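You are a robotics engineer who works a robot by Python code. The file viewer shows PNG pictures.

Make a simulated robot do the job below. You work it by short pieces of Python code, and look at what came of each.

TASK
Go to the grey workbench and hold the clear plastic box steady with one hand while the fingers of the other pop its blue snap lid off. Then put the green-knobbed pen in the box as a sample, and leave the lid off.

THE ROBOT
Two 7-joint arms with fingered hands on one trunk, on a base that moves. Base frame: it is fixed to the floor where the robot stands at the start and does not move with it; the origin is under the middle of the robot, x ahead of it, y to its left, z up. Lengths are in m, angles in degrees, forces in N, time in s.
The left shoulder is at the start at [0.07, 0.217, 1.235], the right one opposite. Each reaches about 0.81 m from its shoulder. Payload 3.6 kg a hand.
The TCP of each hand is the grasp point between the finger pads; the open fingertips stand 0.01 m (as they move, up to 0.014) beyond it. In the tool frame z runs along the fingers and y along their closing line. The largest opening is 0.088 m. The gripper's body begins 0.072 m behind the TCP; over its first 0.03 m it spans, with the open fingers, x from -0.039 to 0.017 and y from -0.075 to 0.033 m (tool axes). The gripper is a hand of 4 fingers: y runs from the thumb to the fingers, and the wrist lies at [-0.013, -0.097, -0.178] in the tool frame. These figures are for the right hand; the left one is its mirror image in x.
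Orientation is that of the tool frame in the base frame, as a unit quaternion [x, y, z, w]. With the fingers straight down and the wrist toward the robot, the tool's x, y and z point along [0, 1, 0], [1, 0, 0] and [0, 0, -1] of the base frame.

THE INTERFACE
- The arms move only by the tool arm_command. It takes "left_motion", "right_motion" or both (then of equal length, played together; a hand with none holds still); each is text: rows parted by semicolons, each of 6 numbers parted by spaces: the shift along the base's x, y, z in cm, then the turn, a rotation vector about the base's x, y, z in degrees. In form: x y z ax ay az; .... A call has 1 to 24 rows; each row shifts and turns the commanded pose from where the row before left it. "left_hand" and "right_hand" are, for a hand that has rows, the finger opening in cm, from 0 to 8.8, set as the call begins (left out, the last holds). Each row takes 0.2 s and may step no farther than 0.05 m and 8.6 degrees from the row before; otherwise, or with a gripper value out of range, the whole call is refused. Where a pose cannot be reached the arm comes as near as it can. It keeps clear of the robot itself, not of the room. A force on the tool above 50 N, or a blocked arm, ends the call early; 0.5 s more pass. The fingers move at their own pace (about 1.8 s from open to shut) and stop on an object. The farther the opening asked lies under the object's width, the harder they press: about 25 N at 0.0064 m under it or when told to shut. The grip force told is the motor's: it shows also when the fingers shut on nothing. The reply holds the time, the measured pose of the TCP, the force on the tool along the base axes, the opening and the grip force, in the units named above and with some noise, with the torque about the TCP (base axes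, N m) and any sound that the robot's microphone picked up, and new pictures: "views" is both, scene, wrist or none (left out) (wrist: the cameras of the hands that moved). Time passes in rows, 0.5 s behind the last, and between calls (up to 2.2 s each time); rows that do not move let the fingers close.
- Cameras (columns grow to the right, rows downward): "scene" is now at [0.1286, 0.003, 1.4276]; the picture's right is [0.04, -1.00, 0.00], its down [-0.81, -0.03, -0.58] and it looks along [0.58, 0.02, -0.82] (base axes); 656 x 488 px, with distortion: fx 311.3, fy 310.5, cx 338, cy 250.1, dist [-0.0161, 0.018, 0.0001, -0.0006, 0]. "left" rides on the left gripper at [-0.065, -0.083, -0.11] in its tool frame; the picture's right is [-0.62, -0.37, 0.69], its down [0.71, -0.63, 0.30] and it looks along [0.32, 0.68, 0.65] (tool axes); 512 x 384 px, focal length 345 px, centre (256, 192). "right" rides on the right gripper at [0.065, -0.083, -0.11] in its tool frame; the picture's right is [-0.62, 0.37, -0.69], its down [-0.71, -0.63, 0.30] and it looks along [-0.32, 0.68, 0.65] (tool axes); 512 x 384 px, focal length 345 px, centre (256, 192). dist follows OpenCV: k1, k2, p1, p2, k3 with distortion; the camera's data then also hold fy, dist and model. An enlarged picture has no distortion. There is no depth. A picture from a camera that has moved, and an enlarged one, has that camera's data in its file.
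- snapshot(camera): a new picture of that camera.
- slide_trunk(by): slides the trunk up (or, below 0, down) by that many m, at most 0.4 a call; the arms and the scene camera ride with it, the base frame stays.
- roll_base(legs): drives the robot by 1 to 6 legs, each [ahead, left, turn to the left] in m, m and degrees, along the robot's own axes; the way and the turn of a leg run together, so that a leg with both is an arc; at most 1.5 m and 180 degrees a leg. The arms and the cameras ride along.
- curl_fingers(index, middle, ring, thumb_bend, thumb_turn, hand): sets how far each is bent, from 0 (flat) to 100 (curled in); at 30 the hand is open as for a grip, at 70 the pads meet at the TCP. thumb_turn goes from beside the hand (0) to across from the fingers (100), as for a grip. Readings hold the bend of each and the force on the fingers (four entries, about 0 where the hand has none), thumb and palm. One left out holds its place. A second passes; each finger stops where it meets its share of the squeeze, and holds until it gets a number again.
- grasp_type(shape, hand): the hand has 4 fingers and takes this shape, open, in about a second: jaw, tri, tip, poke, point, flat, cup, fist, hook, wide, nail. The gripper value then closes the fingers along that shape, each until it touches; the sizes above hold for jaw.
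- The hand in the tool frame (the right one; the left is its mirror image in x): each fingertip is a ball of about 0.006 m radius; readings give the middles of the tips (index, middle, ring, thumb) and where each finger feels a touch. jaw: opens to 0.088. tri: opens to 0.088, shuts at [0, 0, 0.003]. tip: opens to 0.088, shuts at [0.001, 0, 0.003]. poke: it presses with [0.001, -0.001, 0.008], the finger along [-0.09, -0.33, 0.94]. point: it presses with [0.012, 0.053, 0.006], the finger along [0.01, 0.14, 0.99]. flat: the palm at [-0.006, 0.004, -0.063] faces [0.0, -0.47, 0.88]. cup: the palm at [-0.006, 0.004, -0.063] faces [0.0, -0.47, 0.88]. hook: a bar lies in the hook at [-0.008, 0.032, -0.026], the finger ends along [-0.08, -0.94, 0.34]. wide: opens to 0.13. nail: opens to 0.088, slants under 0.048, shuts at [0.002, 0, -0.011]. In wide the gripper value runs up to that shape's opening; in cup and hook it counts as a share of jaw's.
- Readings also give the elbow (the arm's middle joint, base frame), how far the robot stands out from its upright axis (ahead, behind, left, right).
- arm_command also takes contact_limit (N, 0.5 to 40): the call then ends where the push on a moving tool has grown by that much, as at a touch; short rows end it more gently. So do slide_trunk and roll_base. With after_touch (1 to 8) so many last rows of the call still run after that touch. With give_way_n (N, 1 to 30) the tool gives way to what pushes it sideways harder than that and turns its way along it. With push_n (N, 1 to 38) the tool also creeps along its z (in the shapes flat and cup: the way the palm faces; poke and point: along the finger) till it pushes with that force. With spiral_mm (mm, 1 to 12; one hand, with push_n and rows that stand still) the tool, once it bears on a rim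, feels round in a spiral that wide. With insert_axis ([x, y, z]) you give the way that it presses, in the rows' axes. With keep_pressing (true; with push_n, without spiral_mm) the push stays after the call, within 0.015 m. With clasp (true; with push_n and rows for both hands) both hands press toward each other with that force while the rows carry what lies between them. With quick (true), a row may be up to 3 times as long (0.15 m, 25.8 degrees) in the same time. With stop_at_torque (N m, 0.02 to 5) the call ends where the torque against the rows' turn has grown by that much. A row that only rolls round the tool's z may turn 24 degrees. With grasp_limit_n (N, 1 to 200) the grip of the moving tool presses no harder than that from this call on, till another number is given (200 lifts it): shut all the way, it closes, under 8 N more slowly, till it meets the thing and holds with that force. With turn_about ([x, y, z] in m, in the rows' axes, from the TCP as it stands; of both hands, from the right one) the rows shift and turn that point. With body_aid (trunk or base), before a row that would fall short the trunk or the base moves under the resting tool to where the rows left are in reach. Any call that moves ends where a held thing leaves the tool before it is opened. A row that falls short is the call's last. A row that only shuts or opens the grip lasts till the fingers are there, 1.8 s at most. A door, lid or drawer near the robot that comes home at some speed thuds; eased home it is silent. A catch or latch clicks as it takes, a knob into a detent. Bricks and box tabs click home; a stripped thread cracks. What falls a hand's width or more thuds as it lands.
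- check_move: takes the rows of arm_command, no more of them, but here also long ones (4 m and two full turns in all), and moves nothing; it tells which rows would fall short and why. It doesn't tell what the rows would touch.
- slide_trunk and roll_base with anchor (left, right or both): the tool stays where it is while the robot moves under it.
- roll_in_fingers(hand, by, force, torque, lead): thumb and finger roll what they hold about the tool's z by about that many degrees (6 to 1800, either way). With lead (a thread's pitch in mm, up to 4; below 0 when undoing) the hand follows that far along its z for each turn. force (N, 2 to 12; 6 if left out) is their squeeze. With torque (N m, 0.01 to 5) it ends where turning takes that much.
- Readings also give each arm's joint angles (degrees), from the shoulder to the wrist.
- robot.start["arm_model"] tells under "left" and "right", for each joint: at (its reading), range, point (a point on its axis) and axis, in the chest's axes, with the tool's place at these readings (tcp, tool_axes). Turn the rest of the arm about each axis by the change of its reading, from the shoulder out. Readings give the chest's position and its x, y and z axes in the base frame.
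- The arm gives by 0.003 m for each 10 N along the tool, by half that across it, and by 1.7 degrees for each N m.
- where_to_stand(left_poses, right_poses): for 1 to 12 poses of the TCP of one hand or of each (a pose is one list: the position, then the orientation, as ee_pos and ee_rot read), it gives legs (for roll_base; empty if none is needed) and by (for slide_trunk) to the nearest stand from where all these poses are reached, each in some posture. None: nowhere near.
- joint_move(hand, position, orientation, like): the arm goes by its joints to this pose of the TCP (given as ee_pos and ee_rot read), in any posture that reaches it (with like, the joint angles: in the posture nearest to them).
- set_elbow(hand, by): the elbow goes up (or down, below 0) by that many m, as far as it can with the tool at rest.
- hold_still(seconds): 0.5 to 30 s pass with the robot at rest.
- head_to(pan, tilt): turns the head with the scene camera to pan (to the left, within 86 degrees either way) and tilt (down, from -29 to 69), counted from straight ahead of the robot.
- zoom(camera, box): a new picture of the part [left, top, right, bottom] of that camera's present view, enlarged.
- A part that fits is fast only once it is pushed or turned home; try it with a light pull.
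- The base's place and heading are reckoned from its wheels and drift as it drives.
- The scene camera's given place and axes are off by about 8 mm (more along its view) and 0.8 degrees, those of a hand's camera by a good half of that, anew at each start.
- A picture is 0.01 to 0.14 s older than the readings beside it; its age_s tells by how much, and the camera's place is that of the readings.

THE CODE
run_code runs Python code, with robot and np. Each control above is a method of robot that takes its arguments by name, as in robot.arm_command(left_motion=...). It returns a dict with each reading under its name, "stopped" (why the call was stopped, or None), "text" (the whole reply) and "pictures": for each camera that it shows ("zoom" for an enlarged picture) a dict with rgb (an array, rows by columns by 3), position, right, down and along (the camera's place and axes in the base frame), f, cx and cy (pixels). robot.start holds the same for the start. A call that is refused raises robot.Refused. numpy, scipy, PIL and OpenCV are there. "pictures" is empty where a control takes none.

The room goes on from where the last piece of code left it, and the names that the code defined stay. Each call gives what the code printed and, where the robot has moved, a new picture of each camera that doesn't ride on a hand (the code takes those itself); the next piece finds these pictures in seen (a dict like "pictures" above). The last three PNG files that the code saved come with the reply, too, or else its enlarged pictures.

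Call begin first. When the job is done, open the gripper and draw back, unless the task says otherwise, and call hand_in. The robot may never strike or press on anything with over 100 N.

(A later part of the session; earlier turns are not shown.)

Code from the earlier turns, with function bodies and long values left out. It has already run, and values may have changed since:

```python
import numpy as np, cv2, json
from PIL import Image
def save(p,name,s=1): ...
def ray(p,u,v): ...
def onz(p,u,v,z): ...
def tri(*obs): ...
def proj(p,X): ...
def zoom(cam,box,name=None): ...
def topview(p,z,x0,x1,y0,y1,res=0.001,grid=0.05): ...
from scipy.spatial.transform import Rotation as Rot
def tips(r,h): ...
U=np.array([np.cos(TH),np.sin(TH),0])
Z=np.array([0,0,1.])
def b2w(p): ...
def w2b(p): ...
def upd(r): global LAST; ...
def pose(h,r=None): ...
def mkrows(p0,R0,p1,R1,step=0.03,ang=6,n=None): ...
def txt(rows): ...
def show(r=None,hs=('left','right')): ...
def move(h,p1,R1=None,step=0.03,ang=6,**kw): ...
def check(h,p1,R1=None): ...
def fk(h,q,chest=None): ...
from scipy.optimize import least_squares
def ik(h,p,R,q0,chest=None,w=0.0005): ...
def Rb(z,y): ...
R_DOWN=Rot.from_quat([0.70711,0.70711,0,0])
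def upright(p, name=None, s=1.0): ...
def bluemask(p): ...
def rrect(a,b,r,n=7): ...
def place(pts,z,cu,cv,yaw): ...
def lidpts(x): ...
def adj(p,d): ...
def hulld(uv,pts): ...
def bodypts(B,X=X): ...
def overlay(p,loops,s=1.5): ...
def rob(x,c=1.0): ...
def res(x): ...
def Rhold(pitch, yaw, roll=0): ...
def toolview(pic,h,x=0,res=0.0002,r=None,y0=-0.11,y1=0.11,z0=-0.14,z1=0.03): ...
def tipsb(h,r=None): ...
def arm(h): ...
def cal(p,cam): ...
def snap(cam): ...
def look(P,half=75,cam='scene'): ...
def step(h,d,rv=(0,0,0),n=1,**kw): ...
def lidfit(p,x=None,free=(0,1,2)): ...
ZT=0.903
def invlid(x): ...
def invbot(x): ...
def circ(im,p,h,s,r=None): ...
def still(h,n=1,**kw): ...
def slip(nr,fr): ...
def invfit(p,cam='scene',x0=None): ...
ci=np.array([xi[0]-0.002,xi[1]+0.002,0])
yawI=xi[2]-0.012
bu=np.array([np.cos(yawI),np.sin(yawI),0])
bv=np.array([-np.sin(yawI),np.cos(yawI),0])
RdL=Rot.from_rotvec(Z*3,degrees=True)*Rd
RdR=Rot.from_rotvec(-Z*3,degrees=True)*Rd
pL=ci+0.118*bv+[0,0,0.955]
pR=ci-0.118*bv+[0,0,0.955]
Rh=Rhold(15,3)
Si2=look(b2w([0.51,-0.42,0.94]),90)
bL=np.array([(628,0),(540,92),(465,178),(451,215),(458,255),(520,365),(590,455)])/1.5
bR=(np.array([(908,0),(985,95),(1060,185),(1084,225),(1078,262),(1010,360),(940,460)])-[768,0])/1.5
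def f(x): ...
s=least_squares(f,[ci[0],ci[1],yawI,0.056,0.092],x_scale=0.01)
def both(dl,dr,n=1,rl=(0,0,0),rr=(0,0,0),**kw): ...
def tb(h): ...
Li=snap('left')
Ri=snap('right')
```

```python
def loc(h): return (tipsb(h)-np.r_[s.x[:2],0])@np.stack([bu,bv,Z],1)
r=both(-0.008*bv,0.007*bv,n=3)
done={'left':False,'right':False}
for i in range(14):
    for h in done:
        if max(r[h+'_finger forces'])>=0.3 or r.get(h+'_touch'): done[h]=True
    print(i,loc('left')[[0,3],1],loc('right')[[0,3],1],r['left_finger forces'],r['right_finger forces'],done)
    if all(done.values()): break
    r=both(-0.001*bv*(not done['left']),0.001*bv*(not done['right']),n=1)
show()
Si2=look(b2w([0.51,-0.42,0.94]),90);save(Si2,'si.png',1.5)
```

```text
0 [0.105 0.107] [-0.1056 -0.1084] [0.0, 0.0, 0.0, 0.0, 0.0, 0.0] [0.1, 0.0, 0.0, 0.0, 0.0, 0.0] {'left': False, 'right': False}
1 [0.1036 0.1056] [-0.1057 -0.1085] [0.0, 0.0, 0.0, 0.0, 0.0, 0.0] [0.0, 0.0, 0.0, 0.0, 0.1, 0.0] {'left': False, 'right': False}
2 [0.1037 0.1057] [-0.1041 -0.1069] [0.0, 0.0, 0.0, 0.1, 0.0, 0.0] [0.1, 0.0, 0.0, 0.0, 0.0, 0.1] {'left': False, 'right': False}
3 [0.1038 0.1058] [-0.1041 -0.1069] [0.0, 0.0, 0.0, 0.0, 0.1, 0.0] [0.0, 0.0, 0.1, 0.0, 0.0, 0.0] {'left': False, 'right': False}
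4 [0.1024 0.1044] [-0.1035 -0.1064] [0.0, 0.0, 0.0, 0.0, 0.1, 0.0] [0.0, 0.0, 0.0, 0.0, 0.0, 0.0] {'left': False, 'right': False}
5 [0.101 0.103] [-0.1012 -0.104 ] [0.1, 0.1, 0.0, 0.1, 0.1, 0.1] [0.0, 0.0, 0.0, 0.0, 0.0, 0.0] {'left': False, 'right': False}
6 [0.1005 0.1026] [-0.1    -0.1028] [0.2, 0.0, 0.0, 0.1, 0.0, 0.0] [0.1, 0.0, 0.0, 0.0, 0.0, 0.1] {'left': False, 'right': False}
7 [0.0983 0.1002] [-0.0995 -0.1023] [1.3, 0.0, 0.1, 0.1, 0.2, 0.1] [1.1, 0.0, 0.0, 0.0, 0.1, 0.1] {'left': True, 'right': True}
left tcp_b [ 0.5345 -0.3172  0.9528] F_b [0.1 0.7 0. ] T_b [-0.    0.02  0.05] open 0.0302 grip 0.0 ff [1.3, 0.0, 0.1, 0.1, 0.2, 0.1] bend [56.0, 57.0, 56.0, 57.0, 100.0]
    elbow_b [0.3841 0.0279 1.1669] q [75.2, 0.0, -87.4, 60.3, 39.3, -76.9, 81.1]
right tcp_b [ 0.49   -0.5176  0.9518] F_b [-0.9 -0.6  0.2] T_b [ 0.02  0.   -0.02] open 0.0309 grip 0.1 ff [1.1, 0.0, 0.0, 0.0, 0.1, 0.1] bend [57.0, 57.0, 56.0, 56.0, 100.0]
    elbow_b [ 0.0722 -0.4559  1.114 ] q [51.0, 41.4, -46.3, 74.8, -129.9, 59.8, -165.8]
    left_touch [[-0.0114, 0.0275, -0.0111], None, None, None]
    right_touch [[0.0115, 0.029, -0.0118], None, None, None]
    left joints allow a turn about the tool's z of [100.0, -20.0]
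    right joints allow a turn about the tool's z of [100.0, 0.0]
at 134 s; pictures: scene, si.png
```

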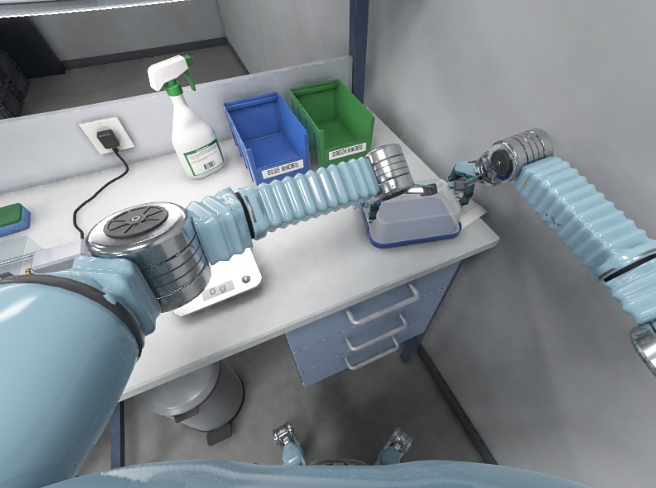

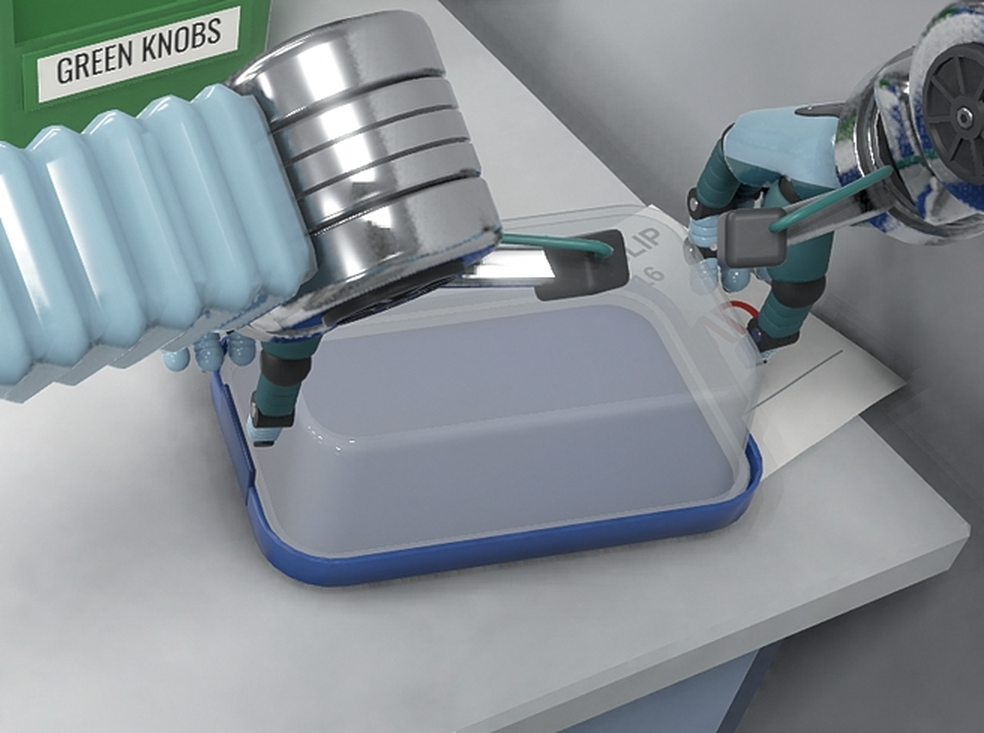

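```python
r=both([0,0,0],[0,0,0],n=8,clasp=True,push_n=8);show()
if not r['stopped']:
    r=both([0,0,0.012],[0,0,0.012],n=6,clasp=True,push_n=8);show()
Si2=look(b2w([0.51,-0.42,0.94]),90);save(Si2,'si.png',1.5)
Li=snap('left');Ri=snap('right')
Image.fromarray(np.hstack([Li['rgb'],Ri['rgb']])).resize((1536,576),Image.LANCZOS).save('b.png')
```

```text
left tcp_b [ 0.534  -0.3191  0.9513] F_b [1.4 8.6 0.3] T_b [-0.07  0.01  0.19] open 0.0299 grip 0.1 ff [7.6, 0.0, 0.1, 0.0, 1.8, 0.1] bend [57.0, 57.0, 56.0, 56.0, 100.0]
    elbow_b [0.3815 0.0274 1.1655] q [75.1, -0.8, -87.3, 59.1, 39.1, -77.0, 81.1]
right tcp_b [ 0.4883 -0.5169  0.9523] F_b [-0.9 -9.3  1. ] T_b [ 0.08 -0.02 -0.29] open 0.0292 grip 0.2 ff [9.6, 0.1, 0.1, 0.1, 0.0, 0.0] bend [56.0, 57.0, 56.0, 56.0, 100.0]
    elbow_b [ 0.0748 -0.4532  1.1113] q [50.9, 41.3, -46.4, 75.2, -130.7, 60.1, -164.7]
    left_mean force [-1.96, 6.83, 0.67]
    left_touch [[-0.0112, 0.0281, -0.0115], None, None, [-0.0063, -0.0297, -0.0154]]
    right_mean force [1.5, -6.65, 0.07]
    right_touch [[0.01, 0.0283, -0.0112], None, None, None]
    left joints allow a turn about the tool's z of [100.0, -10.0]
    right joints allow a turn about the tool's z of [100.0, 0.0]
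left tcp_b [ 0.535  -0.3181  0.9632] F_b [ 2.5  8.  -1. ] T_b [-0.06  0.01  0.12] open 0.03 grip 0.0 ff [6.4, 0.0, 0.0, 0.0, 1.8, 0.1] bend [56.0, 57.0, 56.0, 56.0, 100.0]
    elbow_b [0.3869 0.027  1.1676] q [76.0, -0.4, -86.4, 60.1, 39.5, -78.3, 80.6]
right tcp_b [ 0.4887 -0.5173  0.962 ] F_b [-1.1 -8.1 -0.5] T_b [ 0.06 -0.01 -0.23] open 0.0306 grip 0.0 ff [8.2, 0.0, 0.1, 0.1, 0.0, 0.0] bend [56.0, 57.0, 56.0, 56.0, 100.0]
    elbow_b [ 0.071  -0.4539  1.1145] q [51.8, 41.8, -46.2, 76.0, -130.1, 61.4, -164.6]
    left_touch [[-0.0109, 0.0277, -0.0125], None, None, [-0.0065, -0.0302, -0.0149]]
    right_touch [[0.0114, 0.0286, -0.0128], None, None, None]
    left joints allow a turn about the tool's z of [100.0, -20.0]
    right joints allow a turn about the tool's z of [100.0, 0.0]
at 138 s; pictures: scene, si.png, b.png
```

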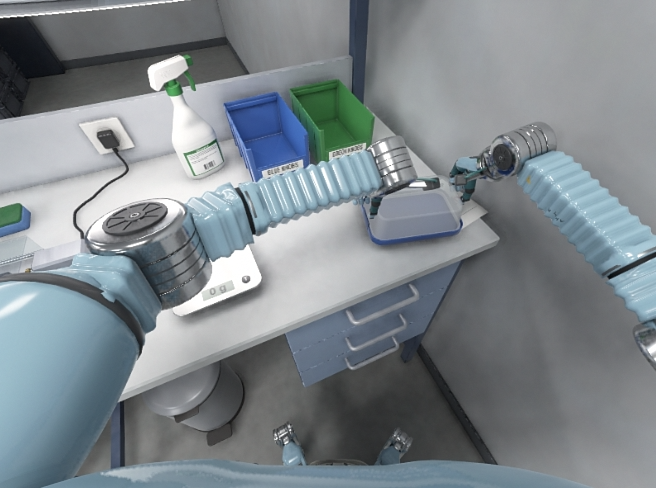

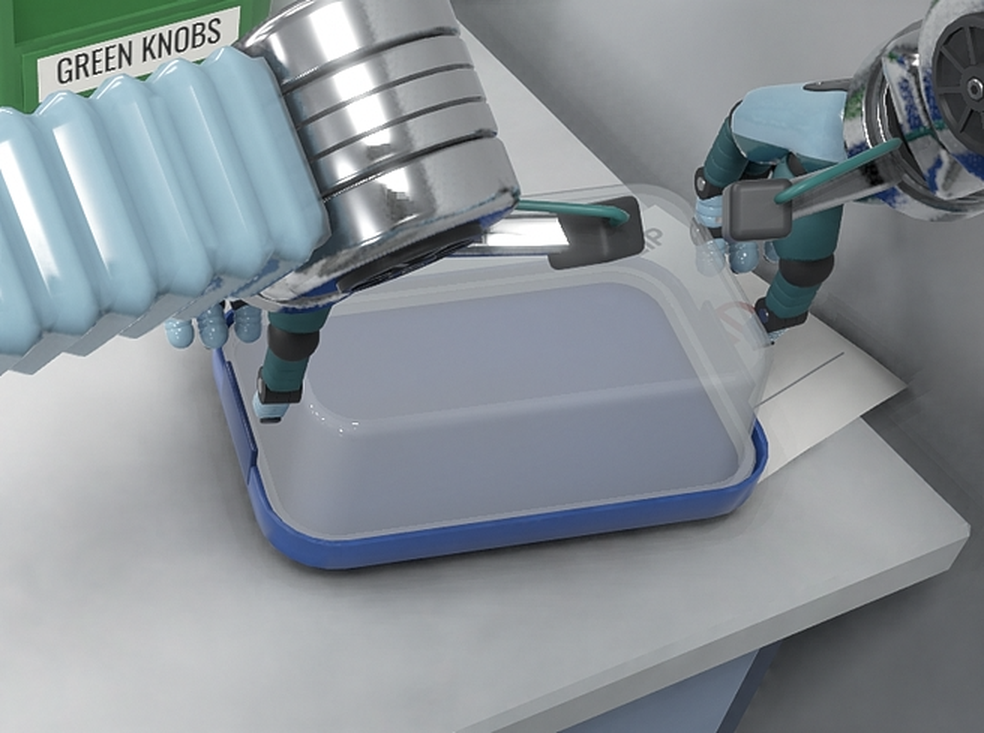

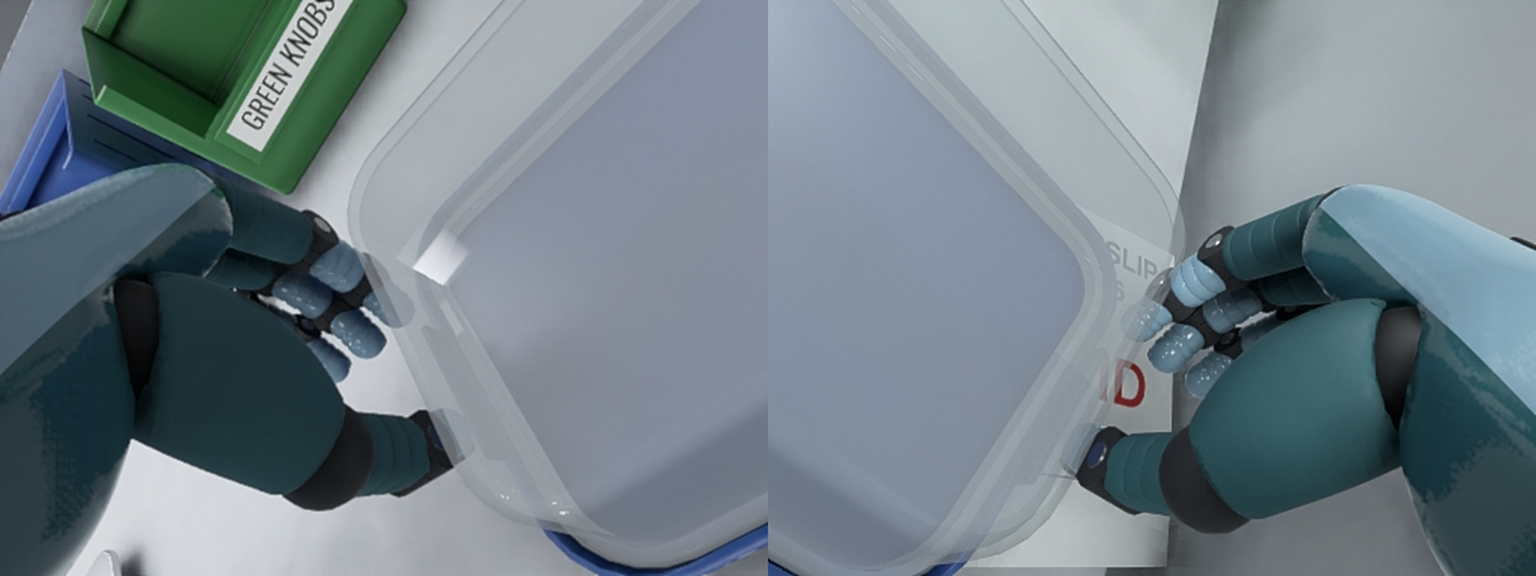

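```python
r=both([0,0,0.004],[0,0,0.004],n=4,rr=(0,0,-2.5),clasp=True,push_n=9);show()
def carry(d,yaw=0,n=8,F=9,**kw):
    mid=(pose('left')[0]-pose('right')[0])/2
    return both(d,d,n=n,rl=(0,0,yaw),rr=(0,0,yaw),clasp=True,push_n=F,turn_about=[float(x) for x in mid],**kw)
r=carry([0,0,0.014],n=4)
if not r['stopped']: r=carry([-0.01,0.09,0],n=14)
show()
Si2=look(b2w([0.51,-0.42,0.94]),110);save(Si2,'si.png',1.5)
Li=snap('left');Ri=snap('right')
Image.fromarray(np.hstack([Li['rgb'],Ri['rgb']])).resize((1536,576),Image.LANCZOS).save('b.png')
```

```text
left tcp_b [ 0.5346 -0.319   0.9663] F_b [ 1.7  8.8 -0.5] T_b [-0.06 -0.01  0.11] open 0.0303 grip 0.1 ff [6.5, 0.0, 0.0, 0.1, 2.1, 0.0] bend [56.0, 57.0, 56.0, 56.0, 100.0]
    elbow_b [0.3873 0.0282 1.1715] q [76.3, -0.4, -86.2, 60.2, 39.7, -78.6, 80.4]
right tcp_b [ 0.489  -0.5169  0.9673] F_b [-1.3 -8.6 -0.3] T_b [ 0.04  0.   -0.2 ] open 0.0303 grip 0.1 ff [7.5, 0.1, 0.0, 0.1, 1.0, 0.0] bend [56.0, 57.0, 56.0, 56.0, 100.0]
    elbow_b [ 0.072  -0.458   1.1129] q [52.2, 41.6, -46.4, 76.5, -131.5, 62.7, -161.6]
    left_touch [[-0.0106, 0.0278, -0.012], None, None, [-0.0067, -0.0285, -0.0143]]
    right_touch [[0.0115, 0.0289, -0.0119], None, None, [0.0065, -0.0302, -0.0144]]
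    left joints allow a turn about the tool's z of [100.0, -10.0]
    right joints allow a turn about the tool's z of [100.0, -10.0]
left tcp_b [ 0.5238 -0.2299  0.9813] F_b [ 1.8 10.  -1.1] T_b [-0.07  0.01  0.15] open 0.028 grip 0.0 ff [7.7, 0.0, 0.0, 0.0, 2.0, 0.1] bend [56.0, 57.0, 56.0, 59.0, 100.0]
    elbow_b [0.4193 0.1216 1.166 ] q [74.5, 20.3, -84.2, 89.5, 38.7, -86.3, 84.6]
right tcp_b [ 0.4803 -0.4268  0.9809] F_b [-2.3 -9.5 -0.9] T_b [ 0.02 -0.04 -0.11] open 0.03 grip 0.1 ff [7.0, 0.0, 0.0, 0.1, 2.8, 0.0] bend [56.0, 57.0, 56.0, 57.0, 100.0]
    elbow_b [ 0.0675 -0.4577  1.1088] q [50.3, 42.0, -49.7, 93.2, -138.4, 70.5, -146.1]
    left_touch [[-0.0112, 0.029, -0.0119], None, None, [-0.0067, -0.029, -0.0137]]
    right_touch [[0.0111, 0.029, -0.0128], None, None, [0.0057, -0.029, -0.0146]]
    left joints allow a turn about the tool's z of [140.0, -70.0]
    right joints allow a turn about the tool's z of [120.0, -20.0]
at 144 s; pictures: scene, si.png, b.png
```

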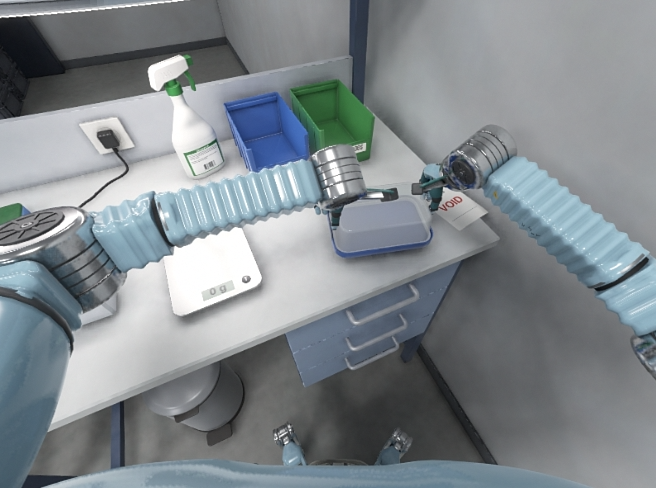

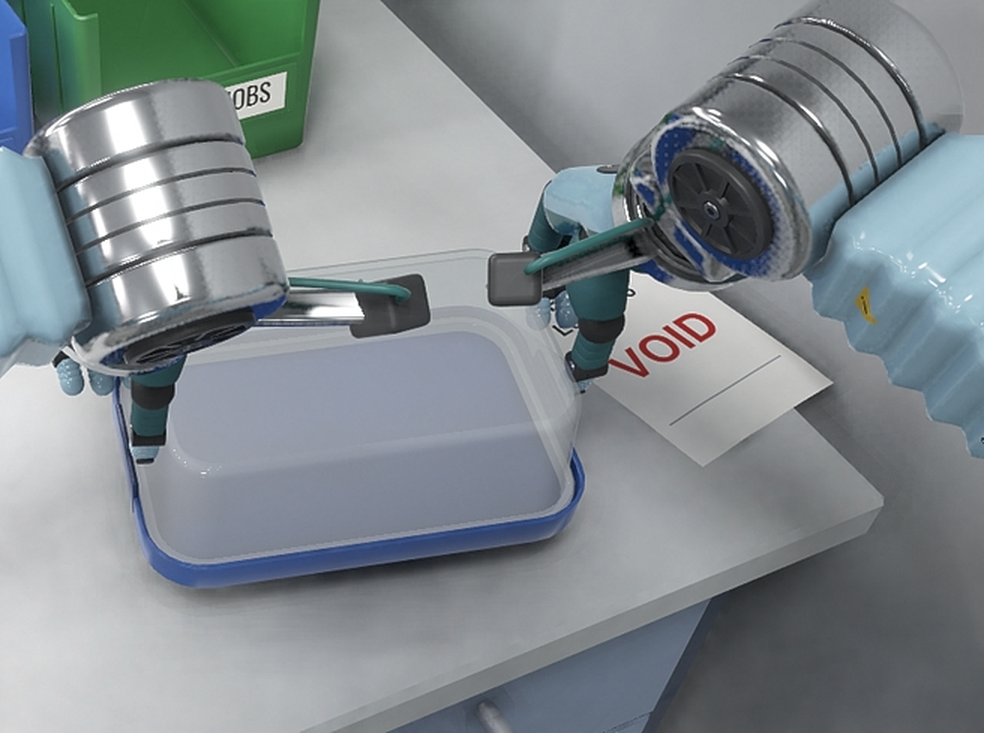

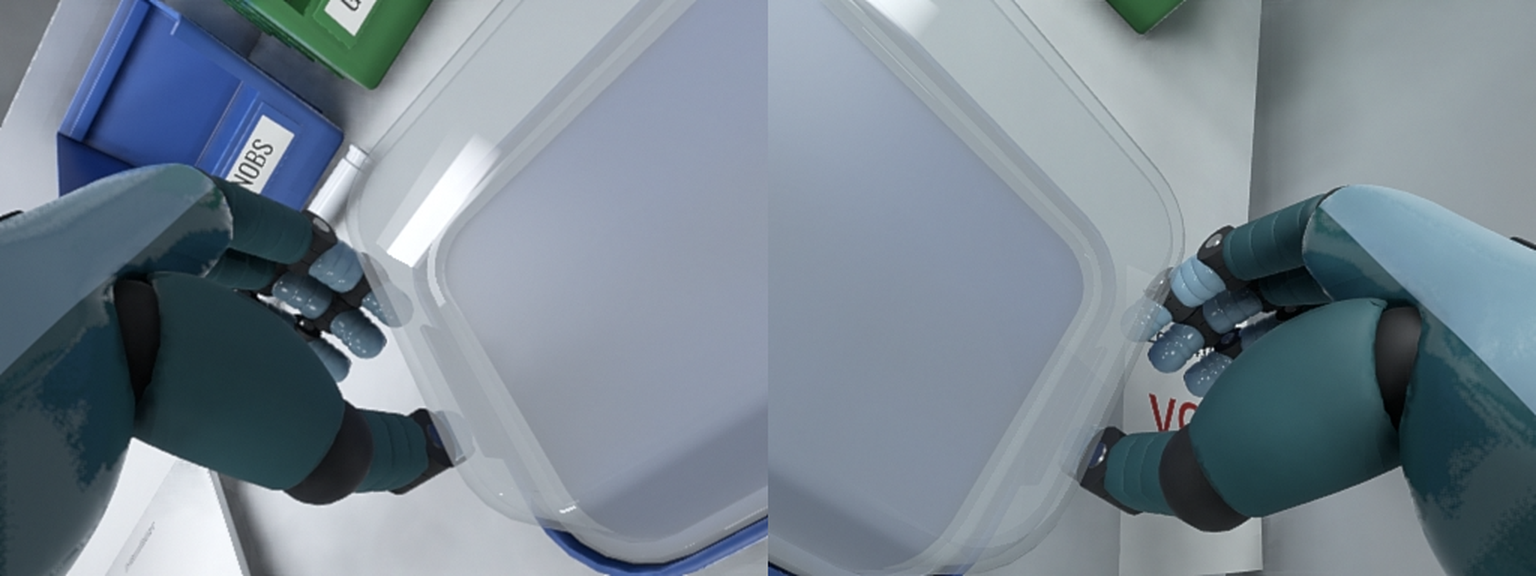

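```python
print([w2b(onz(cal(Si2,'scene'),u/1.5,v/1.5,ZT)) for u,v in [(300,731),(600,620),(882,505)]])
r=carry([-0.04,-0.002,-0.008],yaw=13,n=14);show()
mid=(tb('left')+tb('right'))/2;d=tb('left')-tb('right');print(mid,np.degrees(np.arctan2(-d[0],d[1])))
Si2=look(b2w([0.46,-0.35,0.94]),110);save(Si2,'si.png',1.5)
```

```text
[array([ 0.384 , -0.2463,  0.903 ]), array([ 0.3788, -0.4014,  0.903 ]), array([ 0.3787, -0.5701,  0.903 ])]
left tcp_b [ 0.4643 -0.2308  0.9726] F_b [ 0.4  8.5 -0.6] T_b [ 0.   -0.01  0.12] open 0.0314 grip 4.8 ff [6.9, 0.0, 0.1, 0.1, 1.9, 0.0] bend [57.0, 57.0, 56.0, 56.0, 100.0]
    elbow_b [0.4083 0.099  1.1508] q [71.2, 14.8, -84.3, 94.0, 35.8, -101.1, 101.4]
right tcp_b [ 0.4639 -0.4341  0.9724] F_b [-0.2 -8.9 -0.8] T_b [ 0.06 -0.02 -0.17] open 0.0302 grip 0.0 ff [7.1, 0.0, 0.0, 0.0, 1.7, 0.0] bend [56.0, 57.0, 56.0, 56.0, 100.0]
    elbow_b [ 0.0474 -0.4646  1.1135] q [48.1, 47.2, -48.9, 94.4, -127.7, 63.6, -161.6]
    left_touch [[-0.0112, 0.0286, -0.0125], None, None, [-0.0073, -0.029, -0.013]]
    right_touch [[0.0107, 0.0291, -0.0129], None, None, [0.0071, -0.0284, -0.0121]]
    left joints allow a turn about the tool's z of [200.0, -70.0]
    right joints allow a turn about the tool's z of [150.0, -10.0]
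[ 0.4641 -0.3325  0.9725] -0.10239968554232204
at 147 s; pictures: scene, si.png
```

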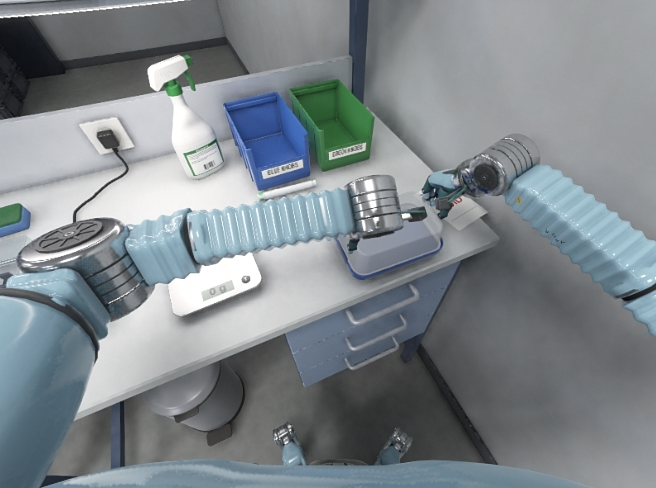

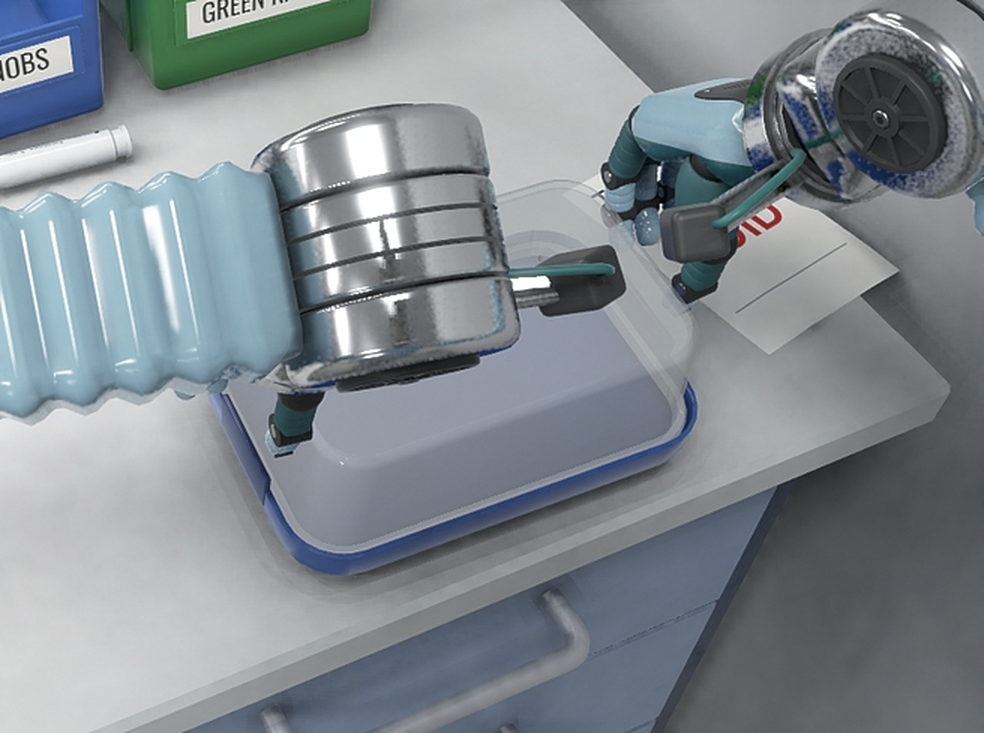

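```python
def Rpinch(roll,pitch=6):
    # roll 0: thumb on top, fingers below; pitched so that the thumb lies flat; roll about +u
    t=np.radians(pitch)
    return Rot.from_rotvec(U*roll,degrees=True)*Rb([np.cos(t),0,-np.sin(t)],[0,0,-1])
for sgn in (-1,1):
  for q0 in ([10,10,20,90,0,0,-100],[10,20,-30,100,-90,30,0],[10,20,-30,100,0,-30,120]):
    q=np.array(q0,float);out=[]
    for roll in (0,45,90,135,180):
        z=0.935 if roll in (0,180) else 1.06
        q,e=ik('right',b2w([0.374,-0.328,z]),Rpinch(sgn*roll),q,w=0.003);out.append((q.round().tolist(),round(e,3),w2b(fk('right',q)[2][3]).round(2).tolist(),w2b(fk('right',q)[2][5]).round(2).tolist()))
    print(sgn,q0);[print('   ',o) for o in out]
```

```text
-1 [10, 10, 20, 90, 0, 0, -100]
    ([-3.0, 51.0, -29.0, 129.0, 20.0, -51.0, -151.0], np.float64(0.0), [-0.1, -0.42, 1.05], [0.21, -0.32, 1.05])
    ([14.0, 45.0, -43.0, 141.0, -12.0, -88.0, -169.0], np.float64(0.024), [-0.04, -0.42, 1.04], [0.21, -0.24, 1.13])
    ([56.0, 52.0, -98.0, 132.0, -37.0, -103.0, -169.0], np.float64(0.0), [0.03, -0.48, 1.13], [0.21, -0.21, 1.05])
    ([90.0, 42.0, -144.0, 120.0, -51.0, -112.0, -169.0], np.float64(0.214), [0.1, -0.47, 1.21], [0.2, -0.28, 0.97])
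    ([-5.0, 26.0, -27.0, 81.0, -161.0, -68.0, -169.0], np.float64(0.14), [-0.07, -0.33, 0.98], [0.21, -0.35, 0.82])
-1 [10, 20, -30, 100, -90, 30, 0]
    ([-13.0, 35.0, -17.0, 130.0, -159.0, 57.0, 11.0], np.float64(0.0), [-0.11, -0.35, 1.0], [0.21, -0.32, 1.05])
    ([116.0, 45.0, -138.0, 141.0, -161.0, 84.0, 69.0], np.float64(0.025), [0.08, -0.47, 1.31], [0.21, -0.23, 1.13])
    ([112.0, 22.0, -144.0, 133.0, -161.0, 112.0, 56.0], np.float64(0.135), [0.17, -0.41, 1.31], [0.22, -0.2, 1.07])
    ([116.0, 21.0, -144.0, 133.0, -161.0, 112.0, 20.0], np.float64(0.613), [0.17, -0.4, 1.33], [0.23, -0.2, 1.08])
    ([97.0, 11.0, -144.0, 115.0, -161.0, 112.0, -18.0], np.float64(1.182), [0.21, -0.37, 1.25], [0.25, -0.18, 0.99])
-1 [10, 20, -30, 100, 0, -30, 120]
    ([-19.0, 1.0, -3.0, 130.0, 16.0, -67.0, 158.0], np.float64(0.0), [-0.08, -0.2, 0.96], [0.21, -0.32, 1.05])
    ([-16.0, -4.0, -20.0, 141.0, -32.0, -68.0, 144.0], np.float64(0.024), [-0.06, -0.18, 0.96], [0.21, -0.23, 1.13])
    ([-18.0, 16.0, -28.0, 132.0, -70.0, -54.0, 156.0], np.float64(0.0), [-0.1, -0.26, 0.97], [0.21, -0.21, 1.05])
    ([-10.0, 34.0, -34.0, 119.0, -104.0, -57.0, 164.0], np.float64(0.0), [-0.1, -0.35, 1.0], [0.21, -0.26, 0.97])
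    ([5.0, 38.0, -50.0, 83.0, -138.0, -75.0, 169.0], np.float64(0.0), [-0.06, -0.38, 1.01], [0.21, -0.34, 0.82])
1 [10, 10, 20, 90, 0, 0, -100]
    ([-3.0, 51.0, -29.0, 129.0, 20.0, -51.0, -151.0], np.float64(0.0), [-0.1, -0.42, 1.05], [0.21, -0.32, 1.05])
    ([-5.0, 43.0, 1.0, 131.0, 78.0, -60.0, -156.0], np.float64(0.0), [-0.09, -0.4, 1.03], [0.21, -0.4, 1.15])
    ([-8.0, 25.0, 7.0, 119.0, 107.0, -63.0, -157.0], np.float64(0.0), [-0.08, -0.33, 0.98], [0.21, -0.44, 1.07])
    ([-12.0, 8.0, 9.0, 111.0, 127.0, -62.0, -148.0], np.float64(0.0), [-0.07, -0.25, 0.96], [0.21, -0.42, 0.99])
    ([-12.0, -10.0, 11.0, 83.0, 146.0, -71.0, -146.0], np.float64(0.0), [-0.03, -0.18, 0.96], [0.21, -0.34, 0.82])
1 [10, 20, -30, 100, -90, 30, 0]
    ([-13.0, 35.0, -17.0, 130.0, -159.0, 57.0, 11.0], np.float64(0.0), [-0.11, -0.35, 1.0], [0.21, -0.32, 1.05])
    ([-4.0, 28.0, 5.0, 131.0, -109.0, 73.0, 20.0], np.float64(0.0), [-0.07, -0.35, 0.99], [0.21, -0.4, 1.15])
    ([-6.0, 13.0, 12.0, 119.0, -82.0, 74.0, 25.0], np.float64(0.0), [-0.06, -0.29, 0.97], [0.21, -0.44, 1.07])
    ([-10.0, -2.0, 14.0, 111.0, -63.0, 70.0, 37.0], np.float64(0.0), [-0.04, -0.21, 0.96], [0.21, -0.42, 0.99])
    ([-10.0, -17.0, 19.0, 83.0, -44.0, 75.0, 40.0], np.float64(0.0), [-0.01, -0.15, 0.97], [0.21, -0.34, 0.82])
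1 [10, 20, -30, 100, 0, -30, 120]
    ([-19.0, 1.0, -3.0, 130.0, 16.0, -67.0, 158.0], np.float64(0.0), [-0.08, -0.2, 0.96], [0.21, -0.32, 1.05])
    ([5.0, -20.0, 21.0, 130.0, 43.0, -109.0, 169.0], np.float64(0.111), [0.06, -0.17, 0.97], [0.21, -0.41, 1.14])
    ([-1.0, -20.0, 28.0, 113.0, 86.0, -95.0, 169.0], np.float64(0.488), [0.02, -0.16, 0.97], [0.2, -0.43, 1.01])
    ([-15.0, 28.0, -7.0, 111.0, 161.0, -48.0, 169.0], np.float64(0.291), [-0.11, -0.33, 0.99], [0.2, -0.39, 0.97])
    ([-14.0, -6.0, 0.0, 82.0, 161.0, -68.0, 169.0], np.float64(0.585), [-0.05, -0.18, 0.96], [0.22, -0.29, 0.81])
at 147 s; pictures: none, as the robot has not moved
```

```python
mid=(tb('left')+tb('right'))/2
r=carry([0.417-mid[0],0,-0.012],yaw=0,n=10);show()
for i in range(8):
    r=carry([0,0,-0.002],n=2)
    r=both([0,0,0],[0,0,0],n=3,clasp=True,push_n=9)
    fz=r['left_mean force'][2]+r['right_mean force'][2];print(tb('left'),tb('right'),fz)
    if fz>0.5: break
Si2=look(b2w([0.42,-0.35,0.94]),110);save(Si2,'si.png',1.5)
```

```text
left tcp_b [ 0.4168 -0.2309  0.9616] F_b [0.4 9.3 0.5] T_b [-0.06  0.02  0.12] open 0.0298 grip 2.0 ff [7.6, 0.0, 0.0, 0.1, 1.4, 0.1] bend [57.0, 58.0, 56.0, 56.0, 100.0]
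    elbow_b [0.4019 0.0912 1.1381] q [68.3, 12.4, -85.8, 98.8, 33.9, -105.7, 107.0]
right tcp_b [ 0.4159 -0.4315  0.9608] F_b [ 0.  -7.9 -1.7] T_b [ 0.06 -0.01 -0.14] open 0.0305 grip 0.0 ff [7.1, 0.0, 0.0, 0.0, 1.9, 0.1] bend [57.0, 57.0, 56.0, 56.0, 100.0]
    elbow_b [-0.0044 -0.477   1.1206] q [41.6, 56.7, -47.7, 105.0, -127.0, 60.7, -157.8]
    left_touch [[-0.0088, 0.0291, -0.0131], None, None, [-0.0055, -0.0205, -0.0014]]
    right_touch [[0.0111, 0.0283, -0.0125], None, None, [0.0062, -0.0243, -0.0019]]
    left joints allow a turn about the tool's z of [230.0, -70.0]
    right joints allow a turn about the tool's z of [330.0, -10.0]
[ 0.416  -0.2312  0.9599] [ 0.4155 -0.4309  0.9589] -0.32999999999999996
[ 0.4171 -0.2292  0.957 ] [ 0.4157 -0.4316  0.9583] 1.02
at 153 s; pictures: scene, si.png
```

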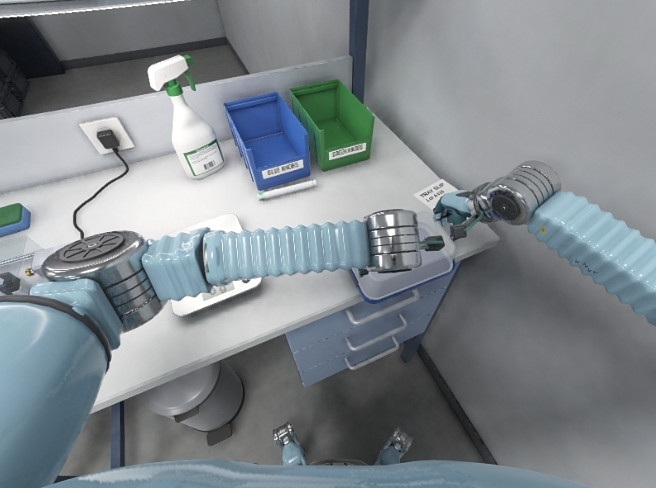

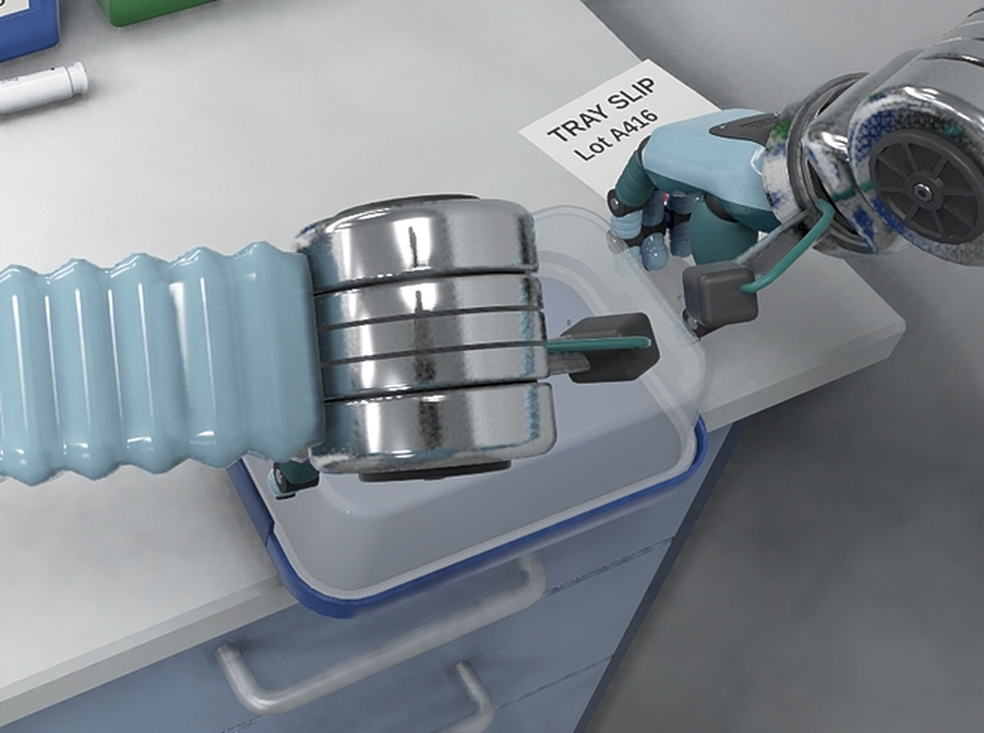

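```python
for i in range(4):
    r=carry([0.001,0,-0.0015],n=2,F=6)
    r=both([0,0,0],[0,0,0],n=2,clasp=True,push_n=6)
    fz=r['left_mean force'][2]+r['right_mean force'][2];print(tb('left'),tb('right'),fz,r.get('left_touch'))
    if fz>3: break
show()
Si2=look(b2w([0.42,-0.35,0.94]),110)
Li=snap('left');Ri=snap('right')
x=invfit(Si2,x0=[0.417,-0.33,0]);print(x)
lp=[invlid(x[0])[:28],invlid(x[0])[56:],invbot(np.r_[x[0],0.056,0.092,0.019,0.973])]
Image.fromarray(np.hstack([overlay(cal(Li,'left'),lp),overlay(cal(Ri,'right'),lp)])).save('b.png');Image.fromarray(overlay(cal(Si2,'scene'),lp)).save('si.png')
```

```text
[ 0.4178 -0.23    0.9563] [ 0.4161 -0.4315  0.956 ] 0.32999999999999996 [[-0.0102, 0.0278, -0.0127], None, None, [-0.0061, -0.0288, -0.0143]]
[ 0.417  -0.231   0.9549] [ 0.4173 -0.4319  0.9547] 0.8 [[-0.0103, 0.0277, -0.0134], None, None, [-0.0061, -0.0288, -0.016]]
[ 0.4185 -0.2297  0.9521] [ 0.4187 -0.4314  0.9533] 1.09 [[-0.0096, 0.0286, -0.0128], None, None, [-0.0057, -0.0277, -0.0153]]
[ 0.4202 -0.2305  0.9533] [ 0.4201 -0.432   0.9527] 3.46 [[-0.0099, 0.0284, -0.0128], None, None, [-0.006, -0.0281, -0.0167]]
left tcp_b [ 0.4202 -0.2305  0.9533] F_b [-0.1  6.5  2.3] T_b [-0.03  0.01  0.1 ] open 0.0302 grip 1.6 ff [5.5, 0.1, 0.0, 0.1, 1.4, 0.0] bend [58.0, 57.0, 56.0, 56.0, 100.0]
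    elbow_b [0.4002 0.0905 1.1328] q [67.5, 12.8, -86.2, 98.1, 32.9, -104.3, 106.7]
right tcp_b [ 0.4201 -0.432   0.9527] F_b [-1.7 -7.7  2.9] T_b [ 0.05  0.01 -0.02] open 0.0273 grip 0.1 ff [4.5, 0.0, 0.0, 0.0, 2.3, 0.0] bend [56.0, 57.0, 56.0, 59.0, 100.0]
    elbow_b [ 0.0021 -0.4761  1.1198] q [41.5, 55.6, -48.3, 103.2, -127.5, 59.4, -158.6]
    left_mean force [-2.96, 5.53, 1.46]
    left_touch [[-0.0099, 0.0284, -0.0128], None, None, [-0.006, -0.0281, -0.0167]]
    right_mean force [1.53, -5.74, 2.0]
    right_touch [[0.0109, 0.0278, -0.0129], None, None, [0.0053, -0.0288, -0.0151]]
    left joints allow a turn about the tool's z of [220.0, -80.0]
    right joints allow a turn about the tool's z of [330.0, -10.0]
(array([ 0.4185, -0.3309,  0.0359]), np.float64(1.5253965380735792))
at 160 s; pictures: scene, b.png, si.png
```

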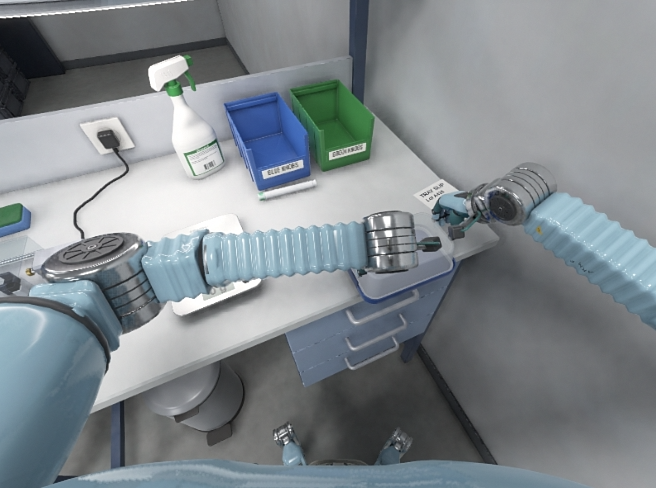

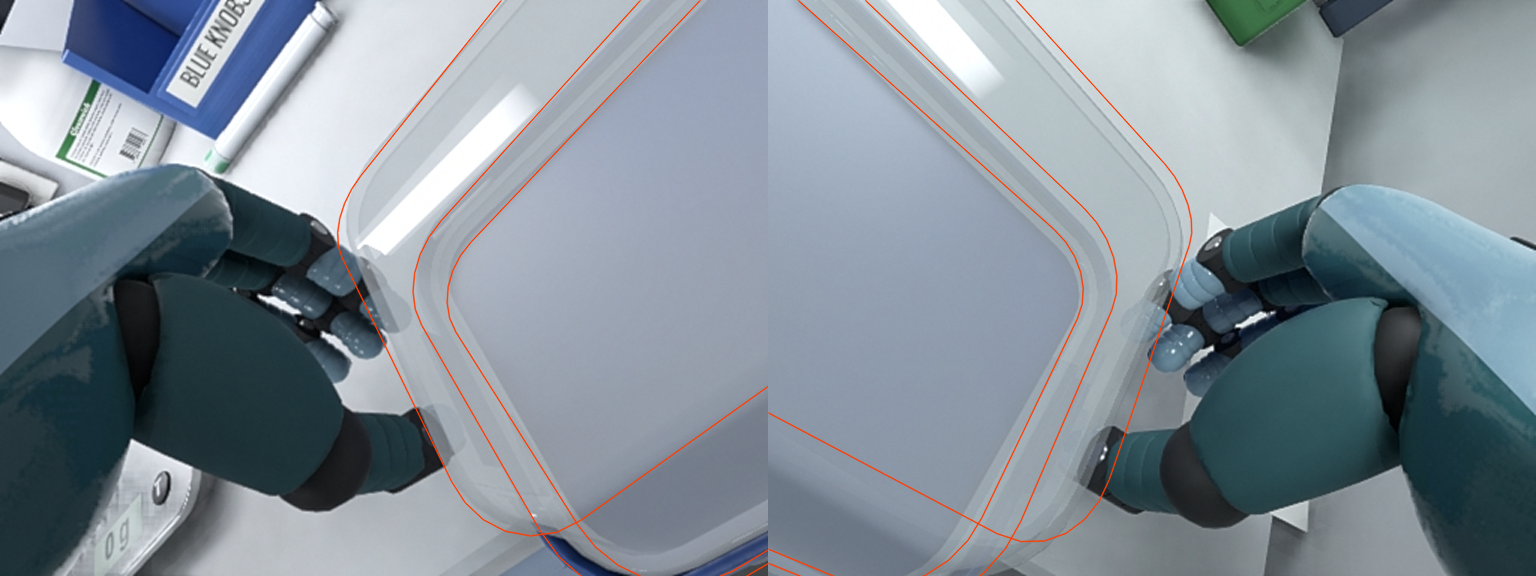

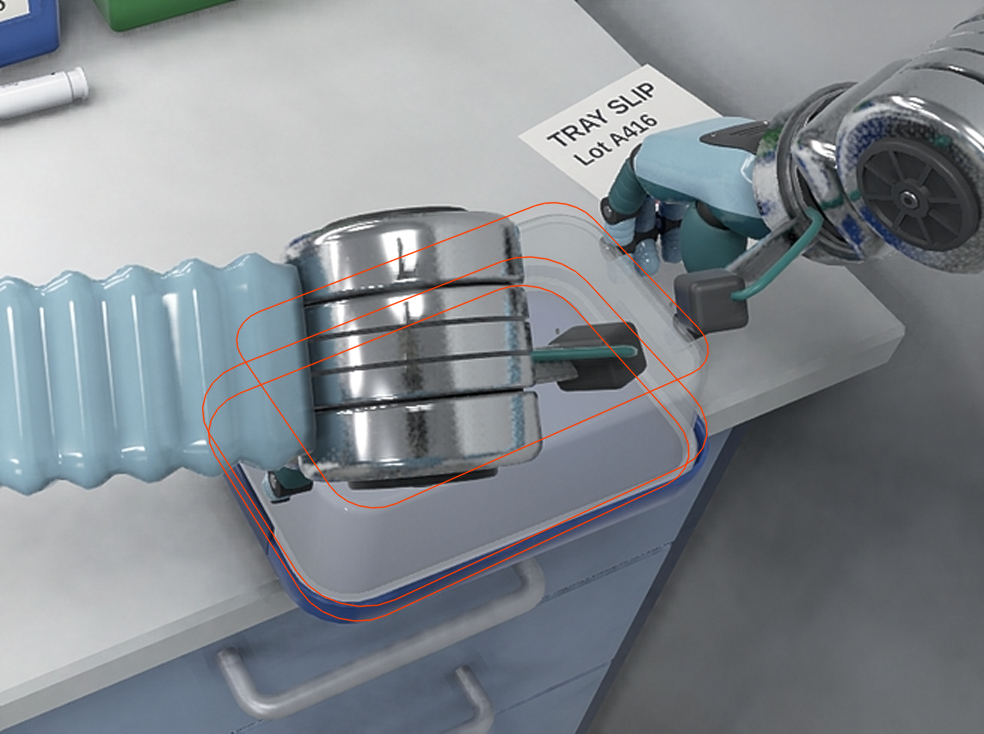

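```python
r=both([0,0.004,0.0005],[0,-0.004,0.0005],n=4);show()
r=both([0,0.012,0],[0,-0.012,0],n=3)
r=both([0.02,0.02,0.09],[0,0,0.09],n=6)
move('left',b2w([0.50,-0.02,1.10]),Rot.from_euler('z',-40,degrees=True)*R_DOWN);show()
Si2=look(b2w([0.42,-0.35,0.94]),100)
x=invfit(Si2,x0=[0.417,-0.33,0]);print(x);xi=x[0]
lp=[invlid(x[0])[:28],invlid(x[0])[56:],invbot(np.r_[x[0],0.056,0.092,0.019,0.973])]
Image.fromarray(overlay(cal(Si2,'scene'),lp)).save('si.png')
```

```text
STOPPED: stopped in row 4 (left hand): the held thing left the tool; the commanded pose is now the measured one
left tcp_b [ 0.42   -0.2292  0.952 ] F_b [-0.1  2.1 -0.3] T_b [-0.03  0.    0.  ] open 0.0298 grip 0.1 ff [1.8, 0.0, 0.0, 0.0, 0.1, 0.0] bend [56.0, 57.0, 56.0, 57.0, 100.0]
    elbow_b [0.3994 0.0958 1.1294] q [67.5, 13.3, -86.2, 98.8, 32.8, -104.3, 106.7]
right tcp_b [ 0.4197 -0.4334  0.9513] F_b [-0.4 -1.7  0.6] T_b [ 0.05  0.02 -0.01] open 0.03 grip 0.1 ff [0.9, 0.1, 0.0, 0.0, 0.5, 0.1] bend [56.0, 57.0, 56.0, 57.0, 100.0]
    elbow_b [ 0.0021 -0.4761  1.1198] q [41.7, 55.6, -48.4, 102.8, -126.8, 59.3, -159.3]
    left_touch [[-0.0119, 0.0285, -0.013], None, None, None]
    right_touch [[0.012, 0.0281, -0.0138], None, None, [0.0076, -0.0303, -0.015]]
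    left joints allow a turn about the tool's z of [230.0, -80.0]
    right joints allow a turn about the tool's z of [330.0, -10.0]
    stopped in row 4 (left hand) the held thing left the tool; the commanded pose is now the measured one
left tcp_b [ 0.5035 -0.0211  1.1014] F_b [0.4 0.5 0.7] T_b [0.01 0.   0.02] open 0.0294 grip 0.1 ff [0.0, 0.0, 0.0, 0.1, 0.1, 0.0] bend [56.0, 57.0, 56.0, 57.0, 100.0]
    elbow_b [0.3475 0.3689 1.228 ] q [78.3, 76.1, -70.2, 124.2, 87.2, -61.7, 8.8]
right tcp_b [ 0.4202 -0.4449  1.0415] F_b [-0.3 -0.2 -0.3] T_b [-0.01  0.    0.01] open 0.0312 grip 0.0 ff [0.0, 0.1, 0.0, 0.1, 0.1, 0.0] bend [57.0, 57.0, 56.0, 55.0, 100.0]
    elbow_b [ 0.0088 -0.4881  1.1452] q [50.0, 57.2, -44.6, 104.7, -119.0, 69.3, -161.4]
    left joints allow a turn about the tool's z of [180.0, -170.0]
(array([ 0.4187, -0.3309,  0.0434]), np.float64(1.591221292669502))
at 167 s; pictures: scene, si.png
```

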